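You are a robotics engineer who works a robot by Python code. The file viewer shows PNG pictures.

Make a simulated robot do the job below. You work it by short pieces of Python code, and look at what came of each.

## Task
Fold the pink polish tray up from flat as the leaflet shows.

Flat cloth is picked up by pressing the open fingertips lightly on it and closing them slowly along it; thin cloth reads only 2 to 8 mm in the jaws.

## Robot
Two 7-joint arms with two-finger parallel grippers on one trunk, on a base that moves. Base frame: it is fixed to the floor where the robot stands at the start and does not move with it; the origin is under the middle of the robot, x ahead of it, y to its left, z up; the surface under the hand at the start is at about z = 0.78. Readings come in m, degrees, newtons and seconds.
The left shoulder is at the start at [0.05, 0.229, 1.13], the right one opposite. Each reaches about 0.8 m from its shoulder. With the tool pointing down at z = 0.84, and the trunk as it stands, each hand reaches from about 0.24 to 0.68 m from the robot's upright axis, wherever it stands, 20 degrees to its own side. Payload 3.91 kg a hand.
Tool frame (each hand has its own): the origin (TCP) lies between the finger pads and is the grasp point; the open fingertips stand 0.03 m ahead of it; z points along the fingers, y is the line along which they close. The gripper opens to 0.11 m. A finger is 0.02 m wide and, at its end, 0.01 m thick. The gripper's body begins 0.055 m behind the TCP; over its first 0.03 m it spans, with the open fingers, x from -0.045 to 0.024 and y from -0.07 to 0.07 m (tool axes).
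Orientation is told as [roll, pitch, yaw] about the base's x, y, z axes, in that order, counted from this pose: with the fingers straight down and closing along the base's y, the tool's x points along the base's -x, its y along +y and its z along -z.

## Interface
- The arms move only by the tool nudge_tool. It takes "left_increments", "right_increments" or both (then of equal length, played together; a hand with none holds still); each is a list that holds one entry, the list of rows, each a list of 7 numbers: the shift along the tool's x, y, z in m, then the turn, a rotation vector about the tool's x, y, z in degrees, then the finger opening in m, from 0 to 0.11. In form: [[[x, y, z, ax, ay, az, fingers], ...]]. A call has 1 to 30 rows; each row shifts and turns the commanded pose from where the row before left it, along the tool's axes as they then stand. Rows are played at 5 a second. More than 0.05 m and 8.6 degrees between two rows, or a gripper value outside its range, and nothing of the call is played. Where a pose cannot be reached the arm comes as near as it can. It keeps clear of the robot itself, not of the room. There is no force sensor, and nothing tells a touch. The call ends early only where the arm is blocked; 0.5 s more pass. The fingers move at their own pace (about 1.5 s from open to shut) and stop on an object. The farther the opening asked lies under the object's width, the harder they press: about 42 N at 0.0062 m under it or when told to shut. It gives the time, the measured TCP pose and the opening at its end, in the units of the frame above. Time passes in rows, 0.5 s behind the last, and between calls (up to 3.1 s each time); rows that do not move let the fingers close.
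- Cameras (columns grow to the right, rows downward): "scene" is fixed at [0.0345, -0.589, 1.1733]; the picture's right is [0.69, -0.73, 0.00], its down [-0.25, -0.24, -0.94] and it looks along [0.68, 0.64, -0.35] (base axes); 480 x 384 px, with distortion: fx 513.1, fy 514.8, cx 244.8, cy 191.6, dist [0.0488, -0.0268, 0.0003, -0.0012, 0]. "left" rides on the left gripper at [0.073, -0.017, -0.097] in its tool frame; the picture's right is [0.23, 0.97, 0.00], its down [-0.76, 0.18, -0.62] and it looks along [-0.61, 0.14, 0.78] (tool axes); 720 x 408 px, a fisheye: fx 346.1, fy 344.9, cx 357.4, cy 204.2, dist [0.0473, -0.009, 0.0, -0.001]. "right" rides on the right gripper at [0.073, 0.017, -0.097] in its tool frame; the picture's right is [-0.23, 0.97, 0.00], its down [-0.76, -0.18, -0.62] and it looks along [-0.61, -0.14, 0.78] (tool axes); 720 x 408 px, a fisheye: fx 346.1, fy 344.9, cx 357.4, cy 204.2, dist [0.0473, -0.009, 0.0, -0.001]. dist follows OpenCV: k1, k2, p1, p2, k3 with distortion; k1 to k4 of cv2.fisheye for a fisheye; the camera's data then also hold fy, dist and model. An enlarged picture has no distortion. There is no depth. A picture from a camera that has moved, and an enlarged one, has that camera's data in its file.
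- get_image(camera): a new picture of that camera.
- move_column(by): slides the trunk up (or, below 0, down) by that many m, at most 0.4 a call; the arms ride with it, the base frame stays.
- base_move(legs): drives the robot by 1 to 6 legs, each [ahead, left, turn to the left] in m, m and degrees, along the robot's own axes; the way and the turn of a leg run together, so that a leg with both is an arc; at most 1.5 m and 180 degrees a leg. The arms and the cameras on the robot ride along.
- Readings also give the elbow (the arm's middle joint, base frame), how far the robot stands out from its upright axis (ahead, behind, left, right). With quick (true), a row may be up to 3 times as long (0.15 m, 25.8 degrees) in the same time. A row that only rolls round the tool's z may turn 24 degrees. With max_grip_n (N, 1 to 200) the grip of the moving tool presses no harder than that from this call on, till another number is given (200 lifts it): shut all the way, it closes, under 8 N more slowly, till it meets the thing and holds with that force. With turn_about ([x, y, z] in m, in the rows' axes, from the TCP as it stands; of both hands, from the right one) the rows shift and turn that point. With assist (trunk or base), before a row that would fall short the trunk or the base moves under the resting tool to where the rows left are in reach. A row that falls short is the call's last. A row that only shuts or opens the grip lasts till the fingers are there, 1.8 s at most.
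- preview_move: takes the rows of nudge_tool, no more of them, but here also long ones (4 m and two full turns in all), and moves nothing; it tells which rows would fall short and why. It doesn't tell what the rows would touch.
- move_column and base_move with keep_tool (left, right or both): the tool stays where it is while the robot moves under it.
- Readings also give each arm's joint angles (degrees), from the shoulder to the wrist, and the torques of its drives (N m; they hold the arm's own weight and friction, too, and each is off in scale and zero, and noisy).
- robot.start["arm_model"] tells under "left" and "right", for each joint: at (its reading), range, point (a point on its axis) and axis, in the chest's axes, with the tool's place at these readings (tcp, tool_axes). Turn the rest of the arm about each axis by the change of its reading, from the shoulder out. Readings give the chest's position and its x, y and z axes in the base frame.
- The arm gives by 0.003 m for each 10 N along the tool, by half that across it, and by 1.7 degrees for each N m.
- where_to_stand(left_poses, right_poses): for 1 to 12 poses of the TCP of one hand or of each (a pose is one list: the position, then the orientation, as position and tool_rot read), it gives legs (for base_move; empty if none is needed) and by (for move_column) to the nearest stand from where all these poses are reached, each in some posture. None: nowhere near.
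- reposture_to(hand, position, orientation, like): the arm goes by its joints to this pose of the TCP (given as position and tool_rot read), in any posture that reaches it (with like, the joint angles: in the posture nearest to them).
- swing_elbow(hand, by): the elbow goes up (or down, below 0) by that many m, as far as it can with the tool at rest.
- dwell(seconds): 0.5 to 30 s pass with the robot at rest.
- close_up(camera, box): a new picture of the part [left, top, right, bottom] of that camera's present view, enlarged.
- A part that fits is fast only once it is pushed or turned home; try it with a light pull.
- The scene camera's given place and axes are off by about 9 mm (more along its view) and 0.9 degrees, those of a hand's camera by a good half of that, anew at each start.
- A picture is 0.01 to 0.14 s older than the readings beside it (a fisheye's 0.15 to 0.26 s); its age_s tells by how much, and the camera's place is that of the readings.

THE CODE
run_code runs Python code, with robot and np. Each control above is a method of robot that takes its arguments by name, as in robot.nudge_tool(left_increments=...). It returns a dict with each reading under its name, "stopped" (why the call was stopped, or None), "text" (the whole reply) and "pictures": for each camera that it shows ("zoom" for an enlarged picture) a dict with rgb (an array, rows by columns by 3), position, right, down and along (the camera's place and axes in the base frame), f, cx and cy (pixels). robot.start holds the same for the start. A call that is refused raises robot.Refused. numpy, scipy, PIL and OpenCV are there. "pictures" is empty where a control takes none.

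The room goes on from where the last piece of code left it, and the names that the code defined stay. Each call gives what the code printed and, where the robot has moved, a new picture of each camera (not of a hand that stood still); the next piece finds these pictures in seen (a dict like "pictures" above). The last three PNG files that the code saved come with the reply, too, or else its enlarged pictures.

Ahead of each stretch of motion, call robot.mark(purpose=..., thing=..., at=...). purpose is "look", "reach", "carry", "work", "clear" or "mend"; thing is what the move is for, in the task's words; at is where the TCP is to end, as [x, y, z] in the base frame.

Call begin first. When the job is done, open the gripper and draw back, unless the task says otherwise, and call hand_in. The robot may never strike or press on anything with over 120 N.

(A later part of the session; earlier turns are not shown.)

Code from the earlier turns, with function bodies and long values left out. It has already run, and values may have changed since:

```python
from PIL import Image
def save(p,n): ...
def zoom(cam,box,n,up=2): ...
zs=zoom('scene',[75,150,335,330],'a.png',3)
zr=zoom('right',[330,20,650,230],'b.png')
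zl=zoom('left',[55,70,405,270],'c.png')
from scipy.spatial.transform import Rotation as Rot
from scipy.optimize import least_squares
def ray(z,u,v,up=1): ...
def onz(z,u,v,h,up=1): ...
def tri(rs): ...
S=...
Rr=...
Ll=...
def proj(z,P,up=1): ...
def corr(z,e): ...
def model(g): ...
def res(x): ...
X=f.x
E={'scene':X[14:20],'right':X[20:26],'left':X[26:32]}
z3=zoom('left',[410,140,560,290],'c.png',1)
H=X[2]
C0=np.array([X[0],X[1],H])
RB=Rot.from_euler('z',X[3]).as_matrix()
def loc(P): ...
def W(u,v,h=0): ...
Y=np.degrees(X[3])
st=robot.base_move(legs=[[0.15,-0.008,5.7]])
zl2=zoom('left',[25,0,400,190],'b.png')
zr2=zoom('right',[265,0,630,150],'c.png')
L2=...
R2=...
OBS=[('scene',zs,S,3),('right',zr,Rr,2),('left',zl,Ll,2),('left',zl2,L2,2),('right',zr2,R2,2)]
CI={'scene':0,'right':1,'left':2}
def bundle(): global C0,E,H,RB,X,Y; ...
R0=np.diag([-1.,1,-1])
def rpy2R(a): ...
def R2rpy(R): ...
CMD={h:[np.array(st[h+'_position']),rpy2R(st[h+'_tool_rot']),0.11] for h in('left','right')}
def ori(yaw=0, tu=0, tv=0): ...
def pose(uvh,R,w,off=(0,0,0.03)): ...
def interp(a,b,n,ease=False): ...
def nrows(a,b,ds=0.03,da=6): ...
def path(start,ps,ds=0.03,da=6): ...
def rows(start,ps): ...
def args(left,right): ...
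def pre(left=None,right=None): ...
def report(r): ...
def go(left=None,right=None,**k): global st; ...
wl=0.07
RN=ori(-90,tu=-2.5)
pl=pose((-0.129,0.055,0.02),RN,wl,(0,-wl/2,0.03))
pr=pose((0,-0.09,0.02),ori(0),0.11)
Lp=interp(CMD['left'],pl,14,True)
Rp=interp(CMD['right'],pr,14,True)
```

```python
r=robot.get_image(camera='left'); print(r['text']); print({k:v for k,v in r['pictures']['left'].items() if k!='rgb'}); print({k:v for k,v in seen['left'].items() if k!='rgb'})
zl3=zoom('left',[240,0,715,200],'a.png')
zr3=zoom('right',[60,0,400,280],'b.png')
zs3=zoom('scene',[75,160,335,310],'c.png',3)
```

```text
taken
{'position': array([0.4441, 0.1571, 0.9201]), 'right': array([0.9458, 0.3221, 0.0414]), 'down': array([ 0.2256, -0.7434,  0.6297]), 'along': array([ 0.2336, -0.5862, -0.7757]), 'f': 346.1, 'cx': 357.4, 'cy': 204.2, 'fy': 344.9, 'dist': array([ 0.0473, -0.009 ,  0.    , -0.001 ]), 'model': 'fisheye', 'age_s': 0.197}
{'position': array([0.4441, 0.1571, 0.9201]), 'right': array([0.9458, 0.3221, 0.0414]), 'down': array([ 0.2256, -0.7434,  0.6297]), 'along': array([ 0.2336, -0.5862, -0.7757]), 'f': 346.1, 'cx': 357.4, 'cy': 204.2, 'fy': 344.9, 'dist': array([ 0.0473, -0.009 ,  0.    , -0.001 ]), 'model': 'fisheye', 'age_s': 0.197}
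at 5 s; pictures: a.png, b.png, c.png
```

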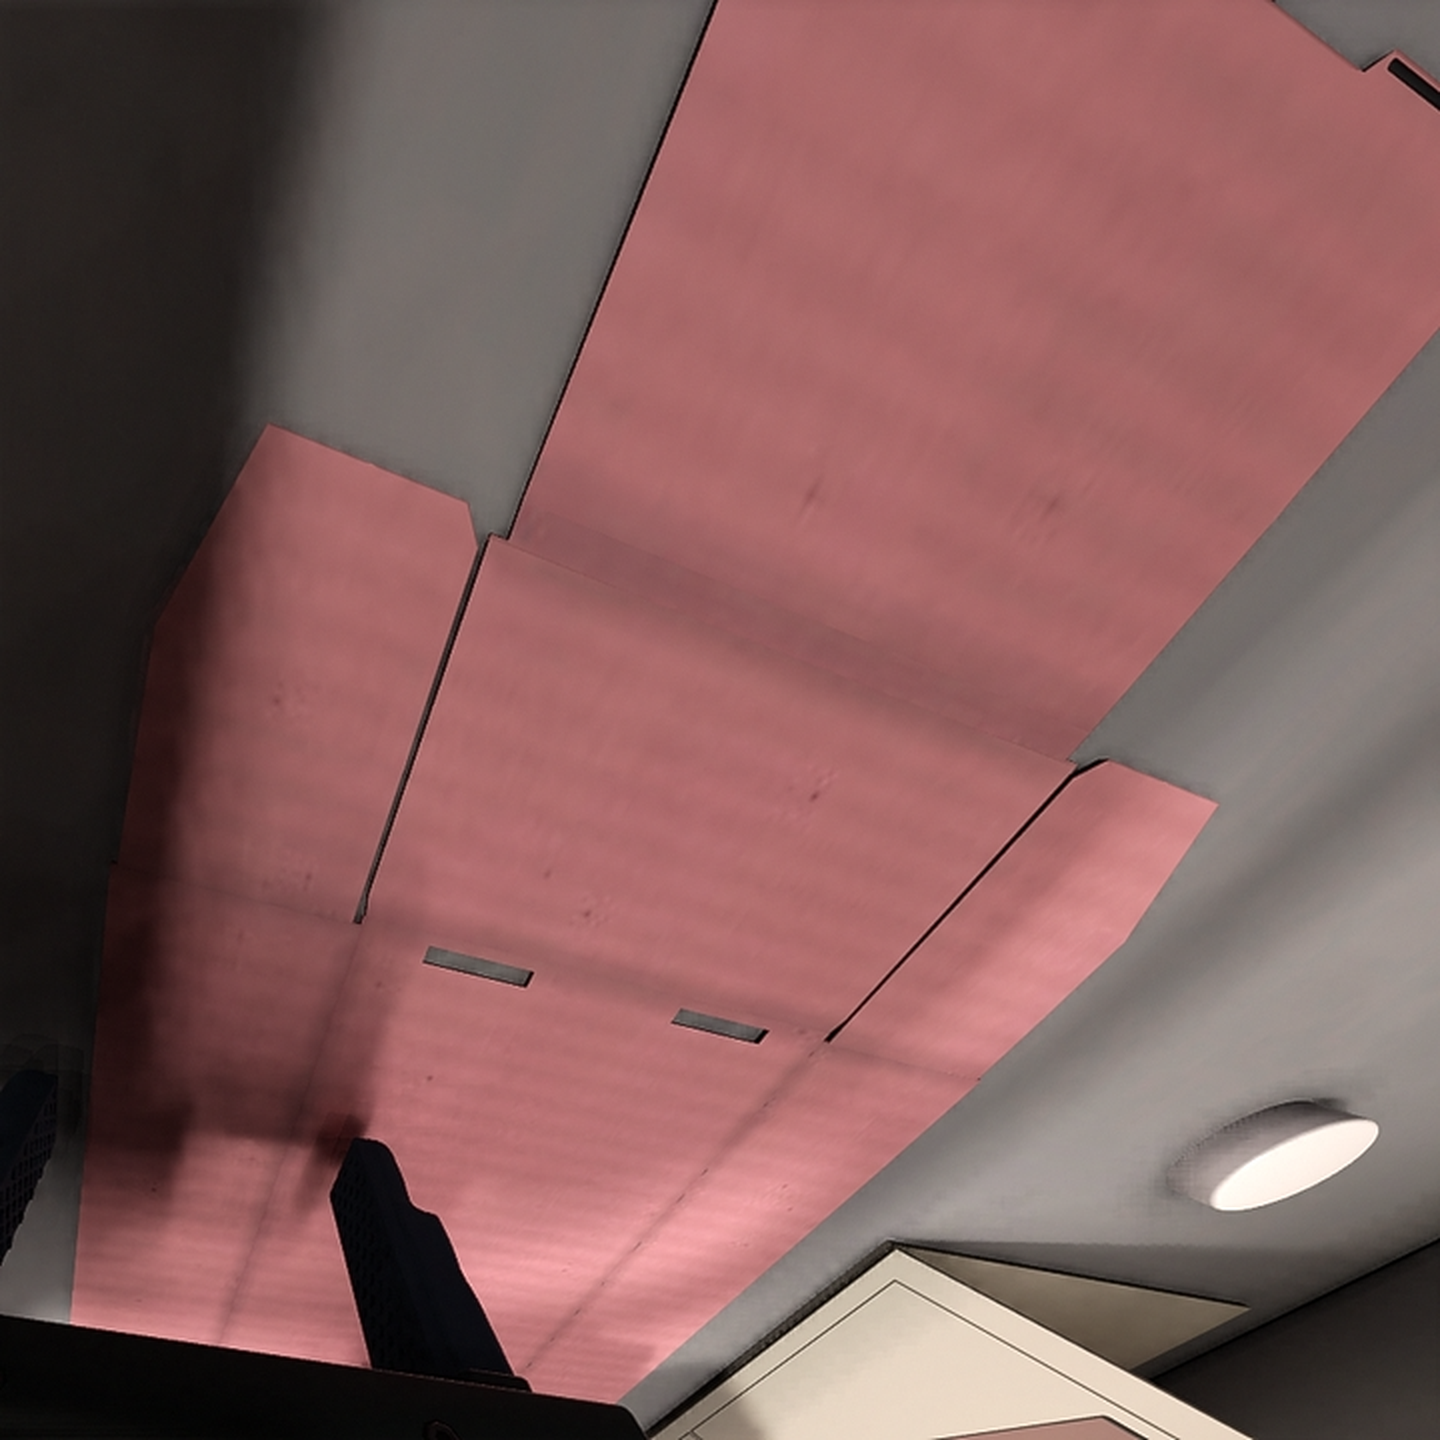

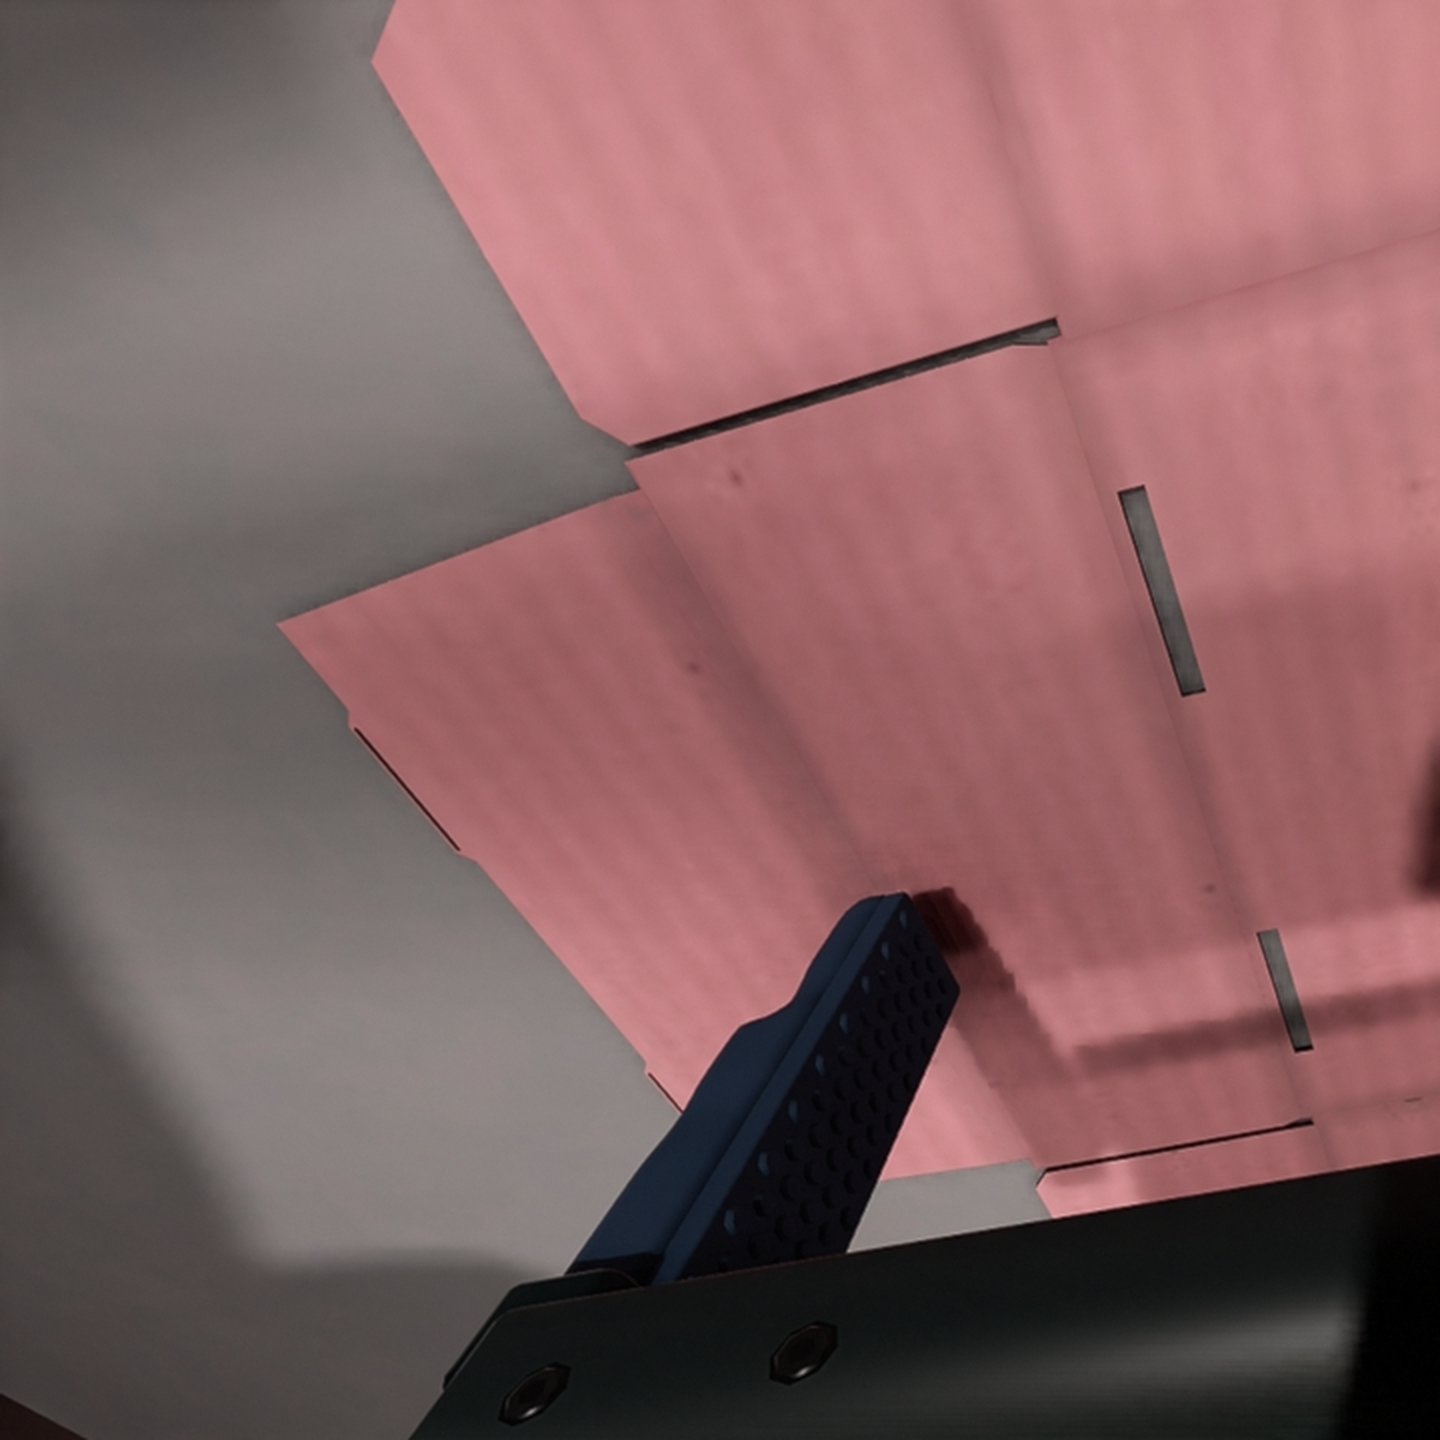

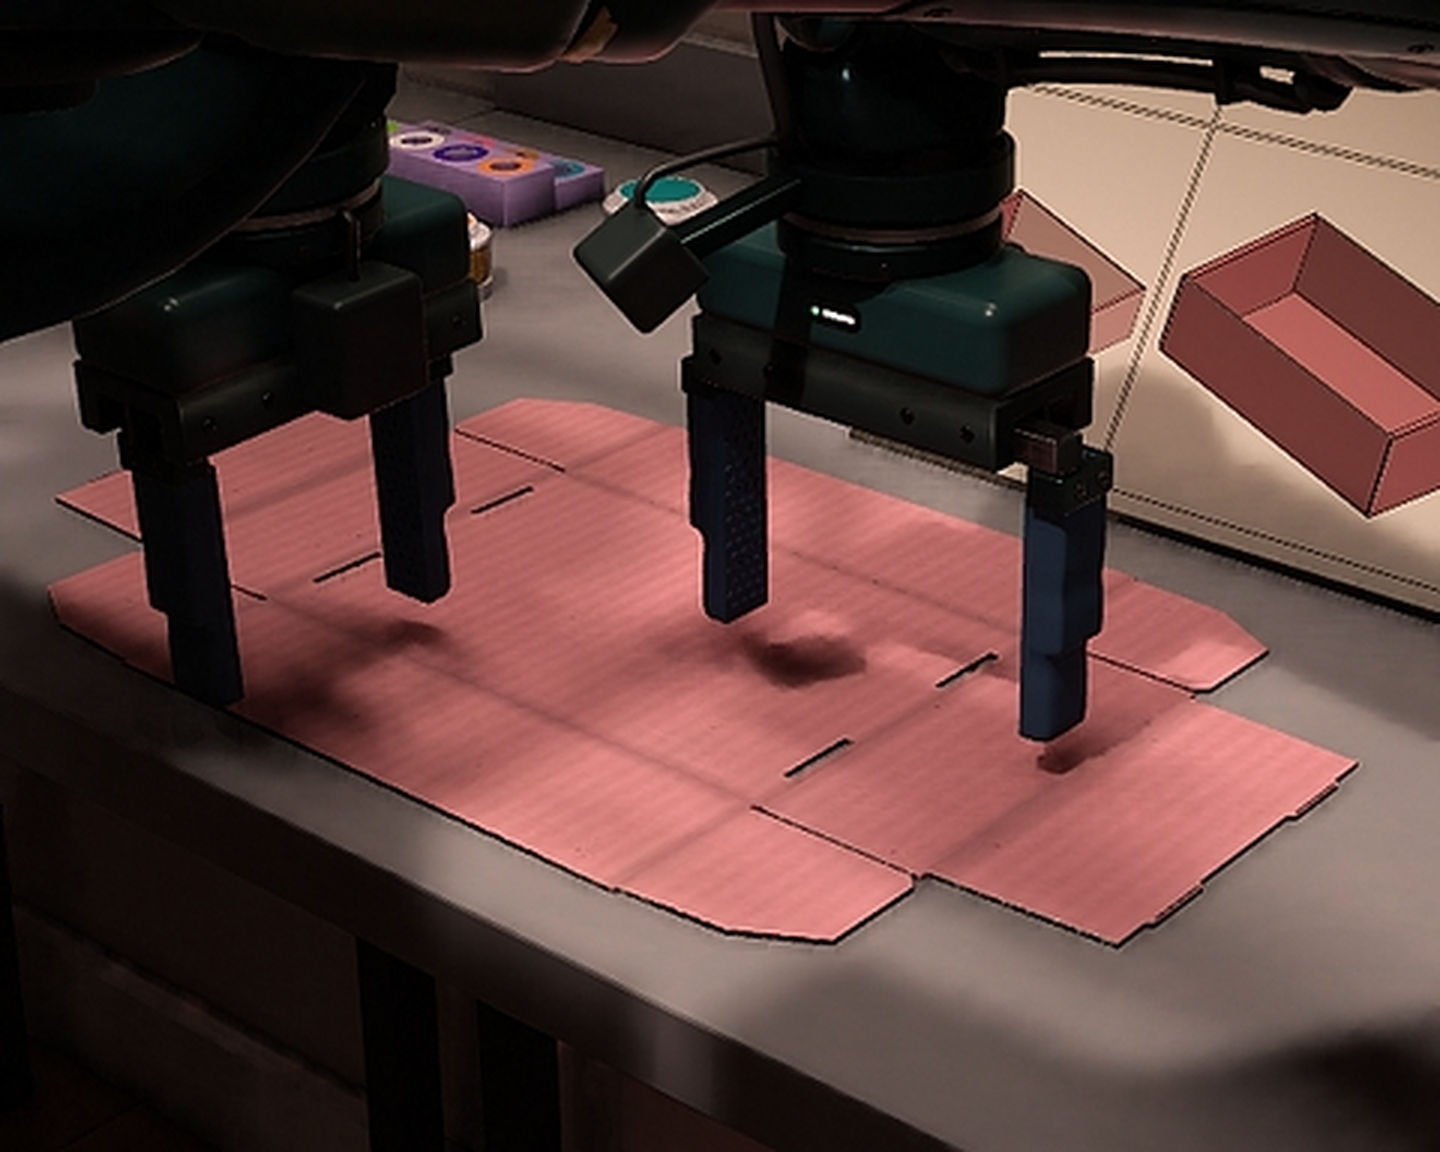

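```python
L3=dict(NL=(357,922),FL=(827,1041),NwL=(110,862),FwL=(980,1080),eNL1=(269,423),eNL2=(152,632),eFL1=(1219,803),eFL2=(1124,942))
R3=dict(NR=(1058,327),FR=(1312,1122),RtN=(275,624),eNR1=(371,63))
OBS+=[('left',zl3,L3,2),('right',zr3,R3,2)]
bundle()
def intool(h,z,uv,up,ax,val,s=None):
    s=s or st
    o,d=ray(corr(z,E[h]),*uv,up); R=rpy2R(s[h+'_tool_rot']); o=R.T@(o-np.array(s[h+'_position'])); d=R.T@d
    return o+d*(val-o[ax])/d[ax]
for uv in [(905,892),(960,990)]: print('right pad',intool('right',zr3,uv,2,1,-0.055),intool('right',zr3,uv,2,2,0.03))
for uv in [(268,144),(196,286)]: print('left pad',intool('left',z3,uv,1,1,0.055,robot.start),intool('left',z3,uv,1,2,0.03,robot.start))
for uv in [(834,580),(841,708)]: print('left pad-',intool('left',zl,uv,2,1,-0.055,robot.start),intool('left',zl,uv,2,2,0.03,robot.start))
for uv in [(481,767),(483,906)]: print('right pad+',intool('right',zr,uv,2,1,0.055,robot.start),intool('right',zr,uv,2,2,0.03,robot.start))
def tipc(h,s=None):
    s=s or st; R=rpy2R(s[h+'_tool_rot']); w=s[h+'_width']/2
    return np.array([np.array(s[h+'_position'])+R@np.array([x,y,0.03]) for y in(-w,w) for x in(0.01,-0.01)])
print(proj(corr(zs3,E['scene']),tipc('right'),3)); print(proj(corr(zs3,E['scene']),tipc('left'),3))
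```

```text
[0.5702 0.0482 0.7754 0.1026] 5.881208316022043
[0.0675 0.1043 0.2235 0.0609 0.1228 0.1039 0.1057 0.1657 0.1192 0.1405]
[[-0.0011 -0.011   0.0058 -0.0081 -0.0036 -0.0123]
 [ 0.0023 -0.0008 -0.0014  0.0046  0.0055  0.0047]
 [ 0.0056 -0.0042  0.0009  0.0006 -0.0031  0.0015]]
0.6938750772052733
[0.0007 0.0007 0.0019 0.0025 0.0002 0.0002]
right pad [ 0.0112 -0.055   0.0341] [ 0.0132 -0.0526  0.03  ]
right pad [-0.0078 -0.055   0.0342] [-0.0052 -0.0526  0.03  ]
left pad [0.0119 0.055  0.0337] [0.0138 0.053  0.03  ]
left pad [-0.0071  0.055   0.0334] [-0.0048  0.0532  0.03  ]
left pad- [ 0.0119 -0.055   0.0338] [ 0.0138 -0.0537  0.03  ]
left pad- [-0.0073 -0.055   0.0347] [-0.0042 -0.0534  0.03  ]
right pad+ [0.0093 0.055  0.0364] [0.0124 0.0533 0.03  ]
right pad+ [-0.0112  0.055   0.0366] [-0.0071  0.0532  0.03  ]
[[1018.0507  715.3619]
 [1059.198   689.8744]
 [ 729.3014  606.9679]
 [ 772.3252  585.0912]]
[[204.7154 659.9745]
 [248.582  680.0725]
 [384.9343 571.8336]
 [428.625  589.6287]]
at 5 s; pictures: none, as the robot has not moved
```

```python
s_start=robot.start; s3=st
# (obs index or cam pic, cam, state, hand, sx, sy, uv, up)
FO=[('right',zr3,s3,'right',1,-1,(905,892),2),('right',zr3,s3,'right',-1,-1,(960,990),2),
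    ('left',z3,s_start,'left',1,1,(268,144),1),('left',z3,s_start,'left',-1,1,(196,286),1),
    ('left',zl,s_start,'left',1,-1,(834,580),2),('left',zl,s_start,'left',-1,-1,(841,708),2),
    ('right',zr,s_start,'right',1,1,(481,767),2),('right',zr,s_start,'right',-1,1,(483,906),2),
    ('left',zl3,s3,'left',1,1,(355,1138),2),('left',zl3,s3,'left',-1,1,(330,1196),2),
    ('scene',zs3,s3,'right',1,1,(726,622),3),('scene',zs3,s3,'right',-1,1,(767,602),3),
    ('scene',zs3,s3,'left',1,1,(386,586),3),('scene',zs3,s3,'left',-1,1,(428,603),3)]
FP=np.array([0.032,0.0095,0.0])
def bundle():
    global X,E,H,C0,RB,Y,FP,ff
    def res(x):
        cx,cy,h,yaw=x[:4]; m=model(x[4:14]); R=Rot.from_euler('z',yaw).as_matrix(); r=[]
        tz,hw,dy=x[-3:]; r+=[(tz-0.03)/0.003,(hw-0.0095)/0.001,dy/0.0005]
        for c,z,s,hn,sx,sy,uv,up in FO:
            P=np.array(s[hn+'_position'])+rpy2R(s[hn+'_tool_rot'])@np.array([sx*hw,sy*(s[hn+'_width']/2+dy),tz])
            r+=list((proj(corr(z,x[14+6*CI[c]:20+6*CI[c]]),P,up)[0]-uv)/3)
        for i in range(3):
            e=x[14+6*i:20+6*i]; s=1 if i==0 else 0.55
            r+=list(e[:3]/(0.005*s))+list(e[3:]/(np.radians(0.52)*s))
        for j,(c,z,D,up) in enumerate(OBS):
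            n=x[32+6*j:38+6*j]; q=corr(z,x[14+6*CI[c]:20+6*CI[c]]+n)
            r+=list(n[:3]/(0.0005 if c!='scene' else 1e-5))+list(n[3:]/np.radians(0.08 if c!='scene' else 0.001))
            P=np.array([np.array([cx,cy,h])+R@np.array([*m[k],0]) for k in D])
            r+=list(((proj(q,P,up)-np.array(list(D.values())))/1.5).ravel())
        return np.array(r)
    ff=f=least_squares(res,np.r_[X[:32],np.zeros(6*len(OBS)),FP],x_scale=0.01); X=f.x; FP=X[-3:]
    print(X[:4],np.degrees(X[3])); print(X[4:14]); print(X[14:32].reshape(3,6)); print(np.sqrt(np.mean(f.fun**2)),'finger',FP)
    print(np.sqrt(np.diag(np.linalg.inv(f.jac.T@f.jac)))[[0,1,2,3,4,5,-3]]); print(f.fun[3:3+2*len(FO)].round(1))
    E={'scene':X[14:20],'right':X[20:26],'left':X[26:32]}
    H=X[2]; C0=np.array([X[0],X[1],H]); RB=Rot.from_euler('z',X[3]).as_matrix(); Y=np.degrees(X[3])
bundle()
print(X[32:-3].reshape(-1,6))
```

```text
[0.5704 0.0479 0.777  0.1035] 5.93288551814793
[0.0674 0.1041 0.2232 0.0608 0.1226 0.1038 0.1056 0.1654 0.1191 0.1403]
[[-0.0002 -0.0124  0.0068 -0.0082 -0.0044 -0.013 ]
 [ 0.003  -0.     -0.0025  0.0037  0.0051  0.0028]
 [ 0.0049 -0.0024  0.0008  0.0018 -0.0028  0.001 ]]
0.7484760141975565 finger [0.0341 0.0097 0.0006]
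[0.0004 0.0003 0.0016 0.0015 0.0001 0.0002 0.0016]
[-0.3  1.1 -0.2  1.3 -0.1  0.5 -0.5  0.4  0.9  0.4  0.1  1.6  0.8 -0.4  0.8 -2.2 -1.3 -1.6 -1.4 -1.3  0.6  0.2  0.9 -0.3  0.3  0.4  0.4  0.6]
[[-0.     -0.      0.      0.     -0.      0.    ]
 [ 0.0001 -0.      0.0002  0.0006 -0.0008  0.0007]
 [-0.0001 -0.0001 -0.0001  0.0003  0.0004 -0.0008]
 [ 0.0001 -0.0006 -0.0006  0.0011 -0.0003  0.0008]
 [ 0.0001  0.0004  0.0001 -0.0012 -0.0001  0.0013]
 [ 0.0009 -0.0003 -0.0001 -0.0001  0.0005  0.0006]
 [-0.0008 -0.0001  0.0003  0.0005  0.0003 -0.0008]]
at 5 s; pictures: none, as the robot has not moved
```

```python
TIP=0.034
def pose(uvh,R,w,side=0,x=0):
    return [W(*uvh)-R@np.array([x,side*w/2,TIP]),R,w]
def report(r):
    print('t',r['time'],'stopped',r['stopped'])
    for h in('left','right'):
        p=np.array(r[h+'_position']);R=rpy2R(r[h+'_tool_rot']);w=r[h+'_width']
        print(h,'tip-',loc(p+R@[0,-w/2,TIP]),'tip+',loc(p+R@[0,w/2,TIP]),'err mm',(1000*RB.T@(p-CMD[h][0])).round(1),'rot err',(RB.T@np.degrees(Rot.from_matrix(R@CMD[h][1].T).as_rotvec())).round(1),'w',w)
        print('   q',r[h+'_joint angles'],'tq',r[h+'_joint torques'])
def sync(hs=('left','right')):
    for h in hs: CMD[h]=[np.array(st[h+'_position']),rpy2R(st[h+'_tool_rot']),CMD[h][2]]
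sync(); report(st)
RN=ori(-90,tu=-2.5)
Lp=path(CMD['left'],[pose((-0.1265,0.052,0.003),RN,wl,-1)],0.006)+[pose((-0.1265,0.052,-0.0005),RN,wl,-1),pose((-0.1265,0.052,-0.0022),RN,wl,-1)]
Rp=path(CMD['right'],[pose((0.002,-0.093,0.002),ori(0),0.11)],0.006)+[pose((0.002,-0.093,-0.002),ori(0),0.11),pose((0.002,-0.093,-0.005),ori(0),0.11)]
robot.mark(purpose='reach',thing='pink polish tray, near side wall',at=list(map(float,Lp[-1][0])))
go(Lp,Rp)
zoom('left',[200,60,330,190],'a.png',1); zoom('scene',[85,215,175,287],'b.png',2)
```

```text
t 5.1 stopped None
left tip- [-0.1264  0.0492  0.0111] tip+ [-0.0563  0.0488  0.014 ] err mm [0. 0. 0.] rot err [0. 0. 0.] w 0.0702
   q [77.8, 26.8, -101.3, 119.3, 69.5, -81.3, 5.3] tq [10.53, -0.46, 5.5, 1.39, -0.07, -0.14, 0.05]
right tip- [ 0.004  -0.1502  0.0129] tip+ [ 0.0044 -0.04    0.0129] err mm [0. 0. 0.] rot err [0. 0. 0.] w 0.1102
   q [78.9, 29.4, -97.7, 101.0, -102.1, 79.1, -106.6] tq [8.94, 0.31, 4.64, 1.84, -0.04, -0.06, 0.05]
t 6.2 stopped None
left tip- [-0.1281  0.0515 -0.0014] tip+ [-0.0581  0.0517  0.0018] err mm [-1.6 -0.4  0.9] rot err [ 0.  -0.1  0.2] w 0.0701
   q [76.4, 27.1, -102.3, 118.7, 67.7, -80.2, 5.6] tq [10.16, 0.63, 5.31, 1.48, 0.06, -0.16, -0.02]
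right tip- [ 0.0011 -0.147   0.    ] tip+ [ 0.0006 -0.0368  0.    ] err mm [-1.2  1.1  5. ] rot err [ 0.  -0.2  0.3] w 0.1102
   q [77.7, 28.8, -98.5, 100.3, -103.5, 77.9, -106.8] tq [5.9, 0.2, 3.01, -0.95, -0.41, -0.32, -0.08]
at 6 s; pictures: scene, right, left, a.png, b.png
```

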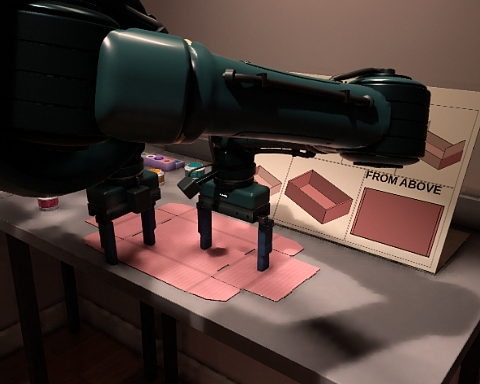

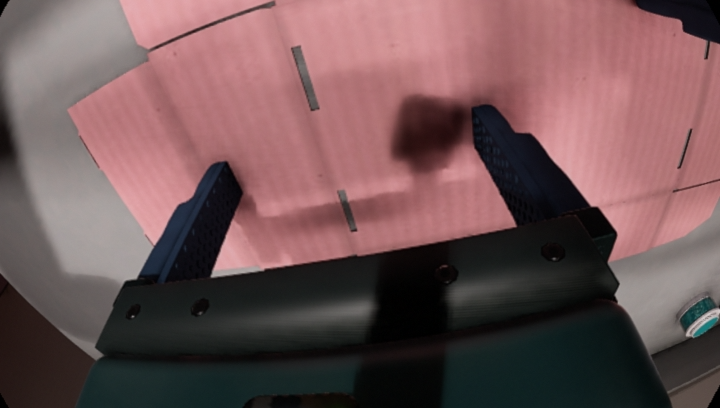

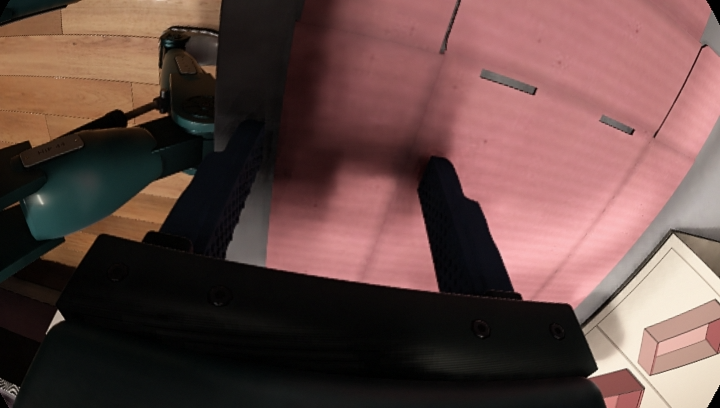

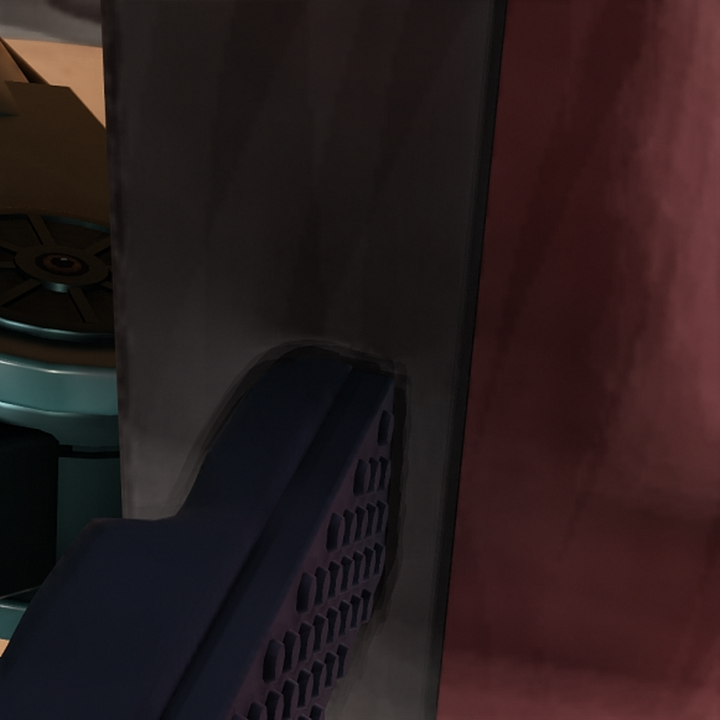

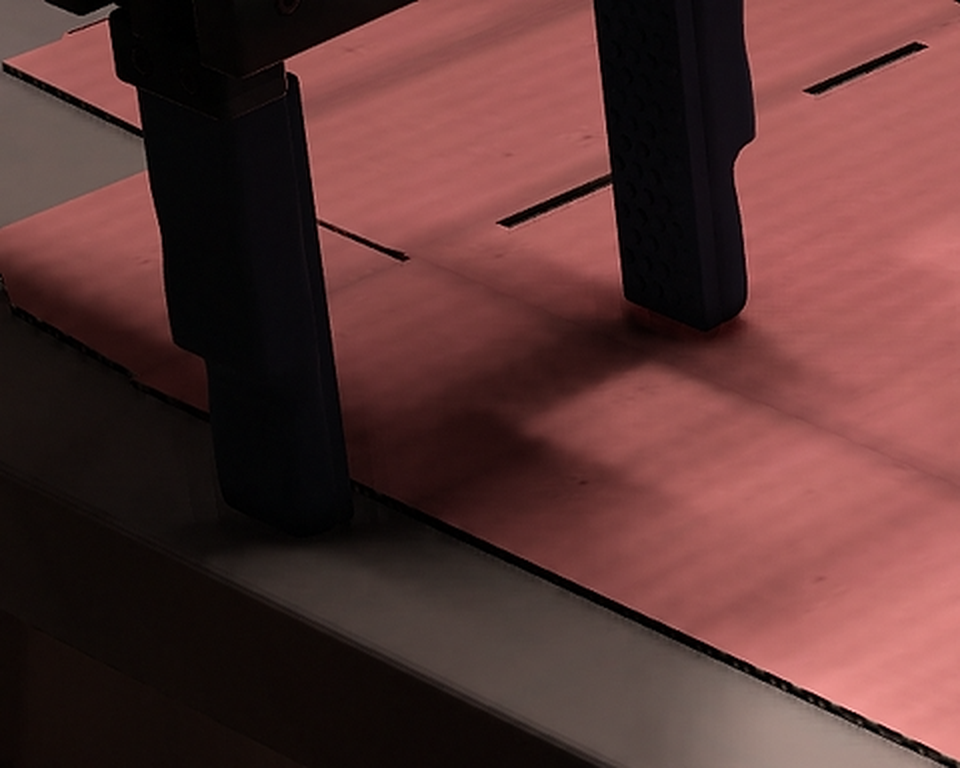

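```python
UH=0.0674; RW=0.0552
def arcpt(sgn,th,d,v=0.052):
    r=RW-d; t=np.radians(th)
    return (sgn*(UH+r*np.cos(t)),v,-0.0015+r*np.sin(t))
pts=[(-0.1235,0.052,-0.003),(-0.1205,0.052,-0.003),(-0.1195,0.052,-0.0025)]+[arcpt(-1,th,d) for th,d in[(3,.003),(9,.003),(17,.003),(26,.003),(36,.0032),(46,.0035),(56,.0045),(66,.007),(76,.010),(86,.012)]]
Lp=[pose(p,RN,wl,-1) for p in pts]
Rp=[pose((0.002,-0.093,-0.007),ori(0),0.11)]
robot.mark(purpose='work',thing='near side wall of the tray',at=list(map(float,Lp[-1][0])))
go(Lp,Rp)
zoom('scene',[75,160,335,310],'a.png',2)
```

```text
t 9.2 stopped None
left tip- [-0.0729  0.0534  0.043 ] tip+ [-0.0028  0.0537  0.0461] err mm [-2.4  1.5  1.5] rot err [0.  0.  0.3] w 0.0702
   q [81.9, 27.3, -97.5, 111.2, 76.7, -82.1, -4.1] tq [11.59, -0.26, 6.04, 0.31, -0.14, -0.02, -0.05]
right tip- [ 0.0012 -0.1469 -0.0001] tip+ [ 0.0009 -0.0367 -0.0001] err mm [-1.   1.2  6.9] rot err [ 0.  -0.1  0.2] w 0.1102
   q [77.6, 28.8, -98.4, 100.1, -103.5, 77.9, -106.8] tq [5.36, 0.0, 1.78, -0.9, -0.53, -0.54, -0.1]
at 9 s; pictures: scene, left, a.png
```

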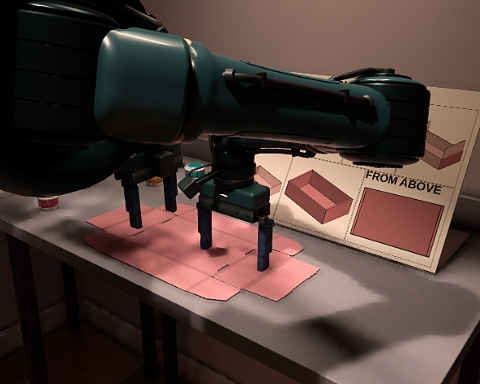

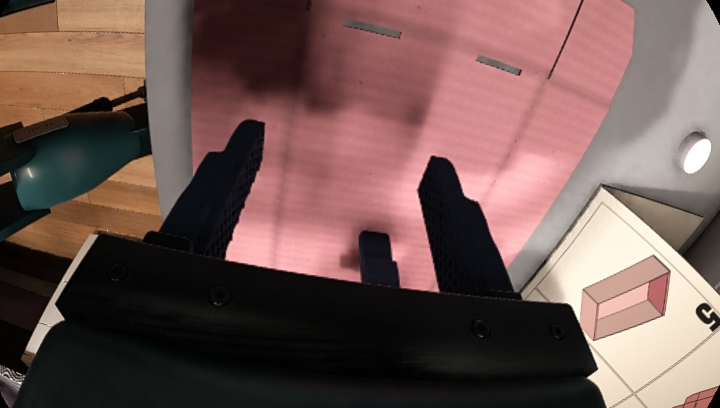

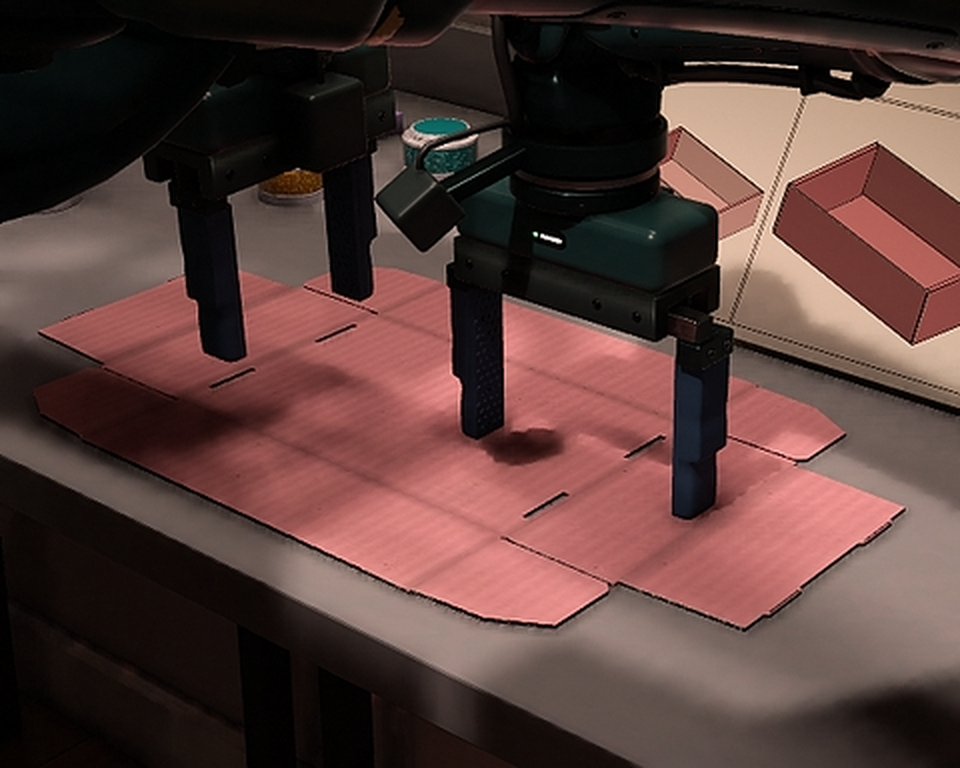

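```python
zs4=zoom('scene',[75,160,335,310],'a.png',3)
a=zs3['rgb'].astype(float); b=zs4['rgb'].astype(float)
im=np.stack([a[...,0],b[...,0],b[...,0]],-1).astype(np.uint8)
Image.fromarray(im).resize((1440,1152),Image.LANCZOS).save('a.png')
print(st['text'])
```

```text
time: 9.2
left_position: [0.5258, 0.0971, 0.8555]
left_tool_rot: [2.5, 0.0, -83.8]
left_width: 0.0702
left_joint angles: [81.9, 27.3, -97.5, 111.2, 76.7, -82.1, -4.1]
left_joint torques: [11.59, -0.26, 6.04, 0.31, -0.14, -0.02, -0.05]
left_elbow: [0.443, 0.3838, 1.0897]
right_position: [0.5809, -0.0433, 0.8109]
right_tool_rot: [0.0, -0.1, 6.1]
right_width: 0.1102
right_joint angles: [77.6, 28.8, -98.4, 100.1, -103.5, 77.9, -106.8]
right_joint torques: [5.36, 0.0, 1.78, -0.9, -0.53, -0.54, -0.1]
right_elbow: [0.5069, -0.3277, 1.0679]
left joints allow a turn about the tool's z of: [170.0, -180.0]
right joints allow a turn about the tool's z of: [300.0, -60.0]
trunk travel left (down, up): [-0.35, 0.153]
robot x, y, heading: [0.1503, 0.0017, 5.5]
stands out: [0.47, 0.295, 0.412, 0.422]
chest position: [0.1489, 0.0, 1.1315]
chest axes: [[0.9951, 0.0985, 0.0015], [-0.0985, 0.9951, -0.0001], [-0.0015, 0.0, 1.0]]
at 9 s; pictures: a.png
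```

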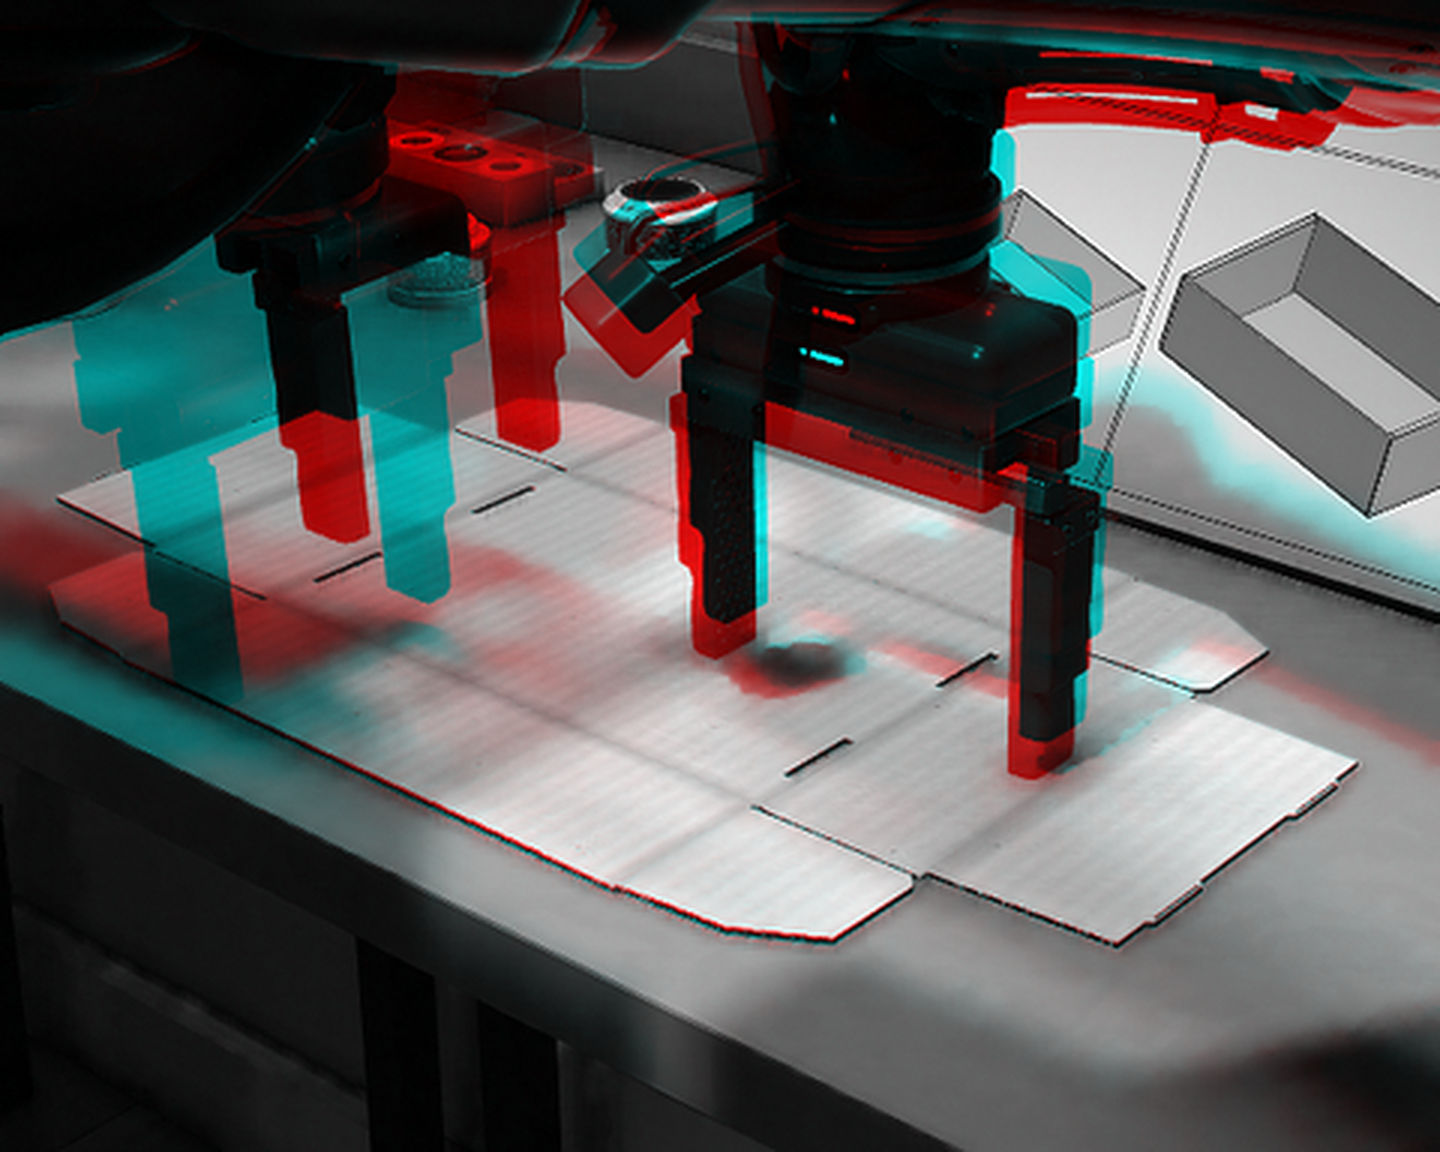

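```python
sync(['left'])
Lp=path(CMD['left'],[pose((-0.115,0.052,0.02),RN,wl,-1),pose((-0.1265,0.052,0.006),RN,wl,-1)],0.02)+[pose(p,RN,wl,-1) for p in[(-0.1265,0.052,0.0),(-0.1255,0.052,-0.0025),(-0.1225,0.052,-0.0025),(-0.1195,0.052,-0.0025)]]
robot.mark(purpose='mend',thing='near side wall of the tray',at=list(map(float,Lp[-1][0])))
go(Lp)
zoom('left',[200,60,330,190],'a.png',1); zoom('scene',[85,215,175,287],'b.png',2)
```

```text
t 11.2 stopped None
left tip- [-0.122   0.0506 -0.002 ] tip+ [-0.0514  0.0505  0.0002] err mm [-1.8 -1.4  0.1] rot err [-0.1  0.7 -0. ] w 0.0706
   q [76.2, 27.0, -101.7, 116.8, 68.9, -79.9, 3.3] tq [11.07, 0.39, 5.7, -0.86, -1.32, 0.03, 0.03]
right tip- [ 0.0011 -0.1469 -0.0001] tip+ [ 0.0008 -0.0367 -0.0001] err mm [-1.1  1.2  6.9] rot err [ 0.  -0.2  0.2] w 0.1102
   q [77.6, 28.7, -98.5, 100.2, -103.8, 77.9, -106.7] tq [5.03, -0.47, 1.72, 0.4, -0.27, -0.65, -0.06]
at 11 s; pictures: scene, left, a.png, b.png
```

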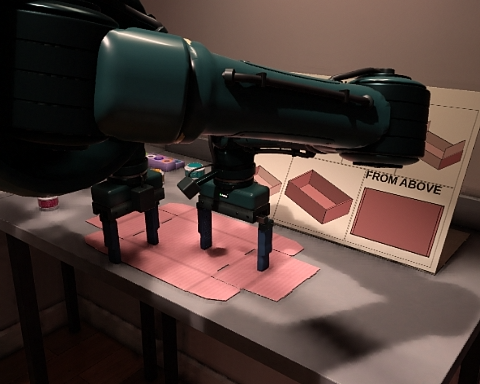

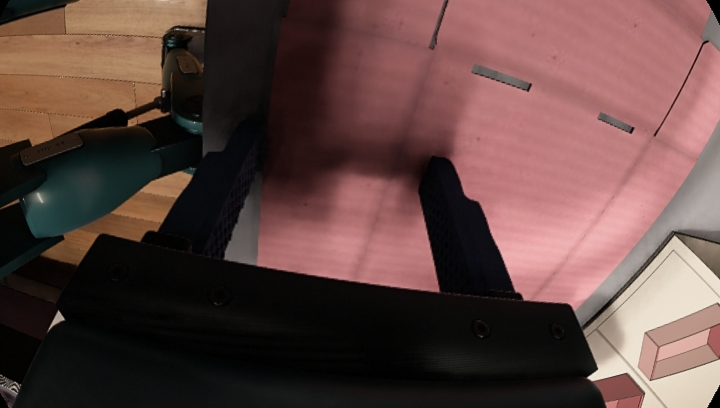

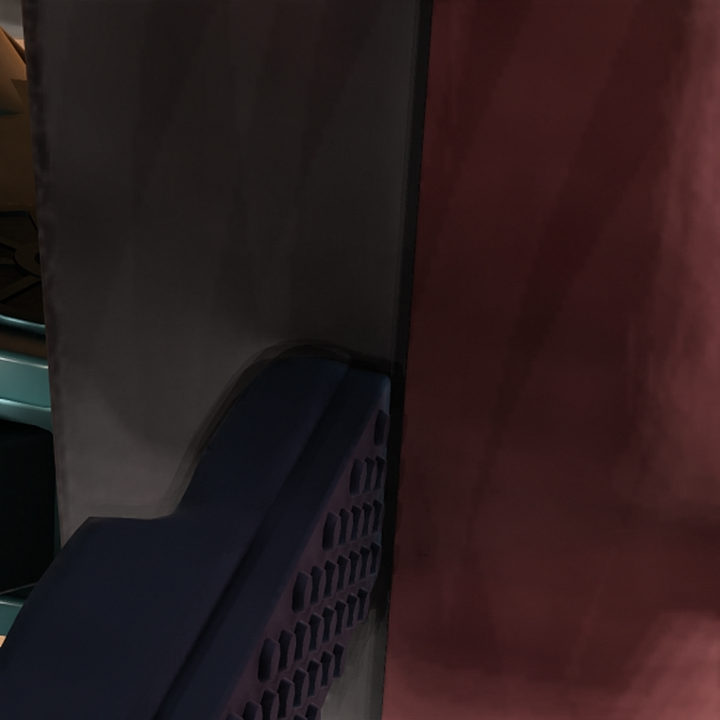

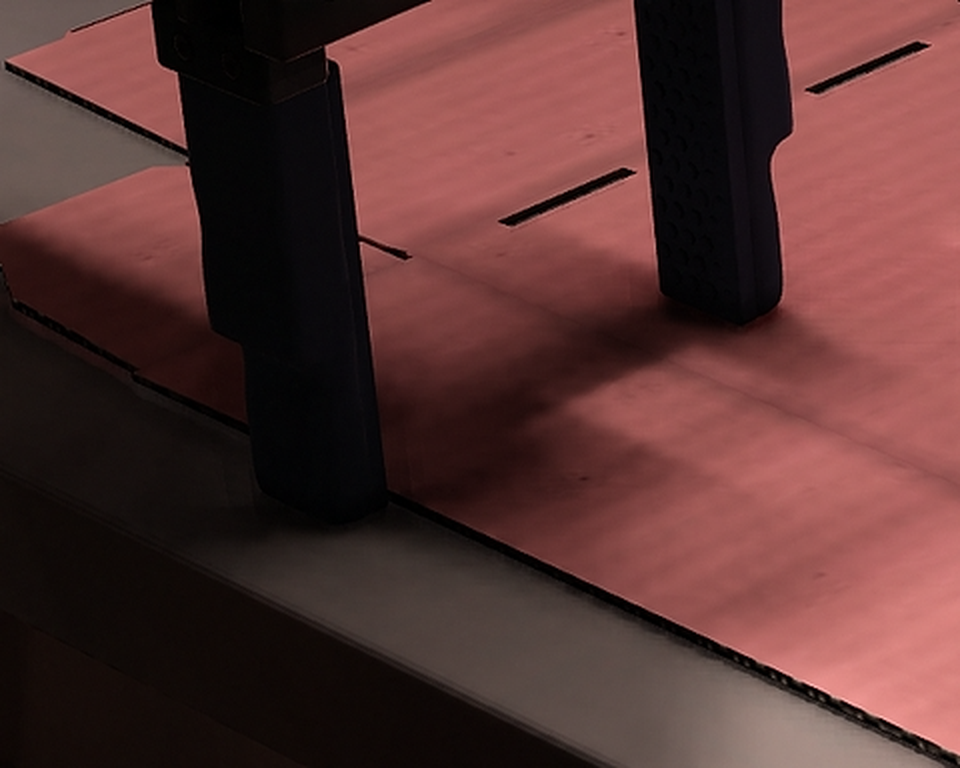

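```python
pts=[arcpt(-1,th,d) for th,d in[(2,.0033),(7,.0035),(14,.0037),(21,.0039),(28,.0041),(35,.0043)]]
Lp=[pose(p,RN,wl,-1) for p in pts]
robot.mark(purpose='work',thing='near side wall of the tray',at=list(map(float,Lp[-1][0])))
go(Lp)
zoom('left',[200,60,330,190],'a.png',1); zoom('scene',[75,160,335,310],'b.png',2)
```

```text
t 12.9 stopped None
left tip- [-0.1087  0.0499  0.0269] tip+ [-0.0382  0.05    0.0301] err mm [ 0.6 -2.  -0.7] rot err [-0.1 -0.1  0.1] w 0.0705
   q [80.4, 27.4, -99.8, 117.4, 73.2, -81.5, 2.5] tq [11.36, -0.3, 6.07, 0.8, -0.02, -0.08, -0.09]
right tip- [ 0.0029 -0.1471  0.0003] tip+ [ 0.0033 -0.0369  0.0003] err mm [0.9 1.  7.3] rot err [-0.  -0.4 -0.2] w 0.1102
   q [77.8, 28.8, -98.3, 100.4, -103.6, 78.1, -106.3] tq [4.84, -0.07, 1.27, 0.47, -0.18, -0.33, -0.2]
at 13 s; pictures: scene, left, a.png, b.png
```

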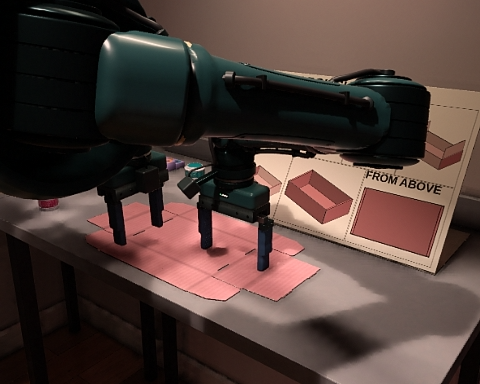

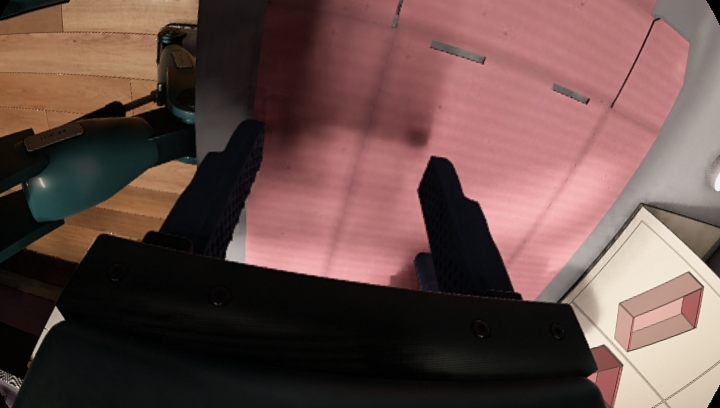

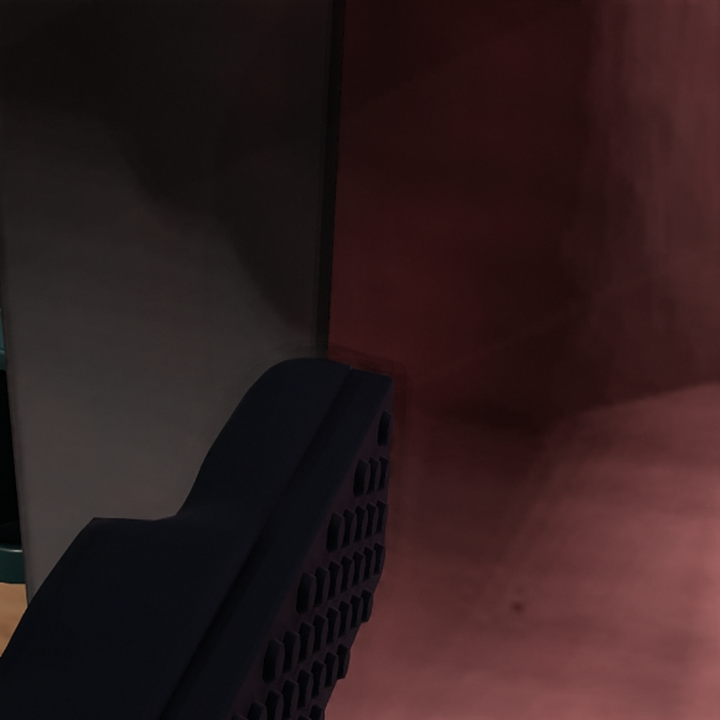

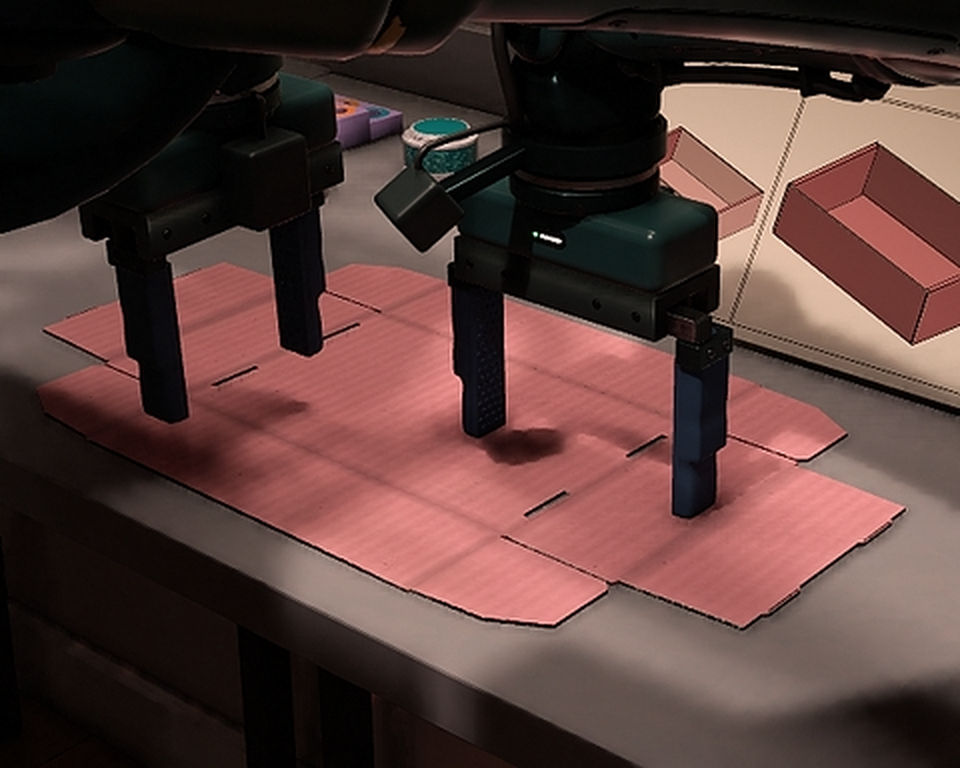

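```python
zl5=zoom('left',[240,0,715,200],'a.png')
zoom('scene',[80,190,180,270],'b.png',3)
def tray_pts(yaw=0,du=0,dv=0):
    m=model(X[4:14]); R=Rot.from_euler('z',yaw,degrees=True).as_matrix()
    return {k:W(*(R@[*p,0]+[du,dv,0])) for k,p in m.items()}
q=corr(zl5,E['left'])
for k,P in tray_pts().items():
    if 'L' in k: print(k,proj(q,P,2)[0].round())
```

```text
NL [279. 908.]
FL [ 724. 1023.]
LtN [ 607. -133.]
LtF [1254.  295.]
NwL [ 51. 851.]
FwL [ 870. 1062.]
eNL1 [169. 463.]
eFL1 [1054.  805.]
eNL2 [ 78. 639.]
eFL2 [985. 932.]
at 13 s; pictures: a.png, b.png
```

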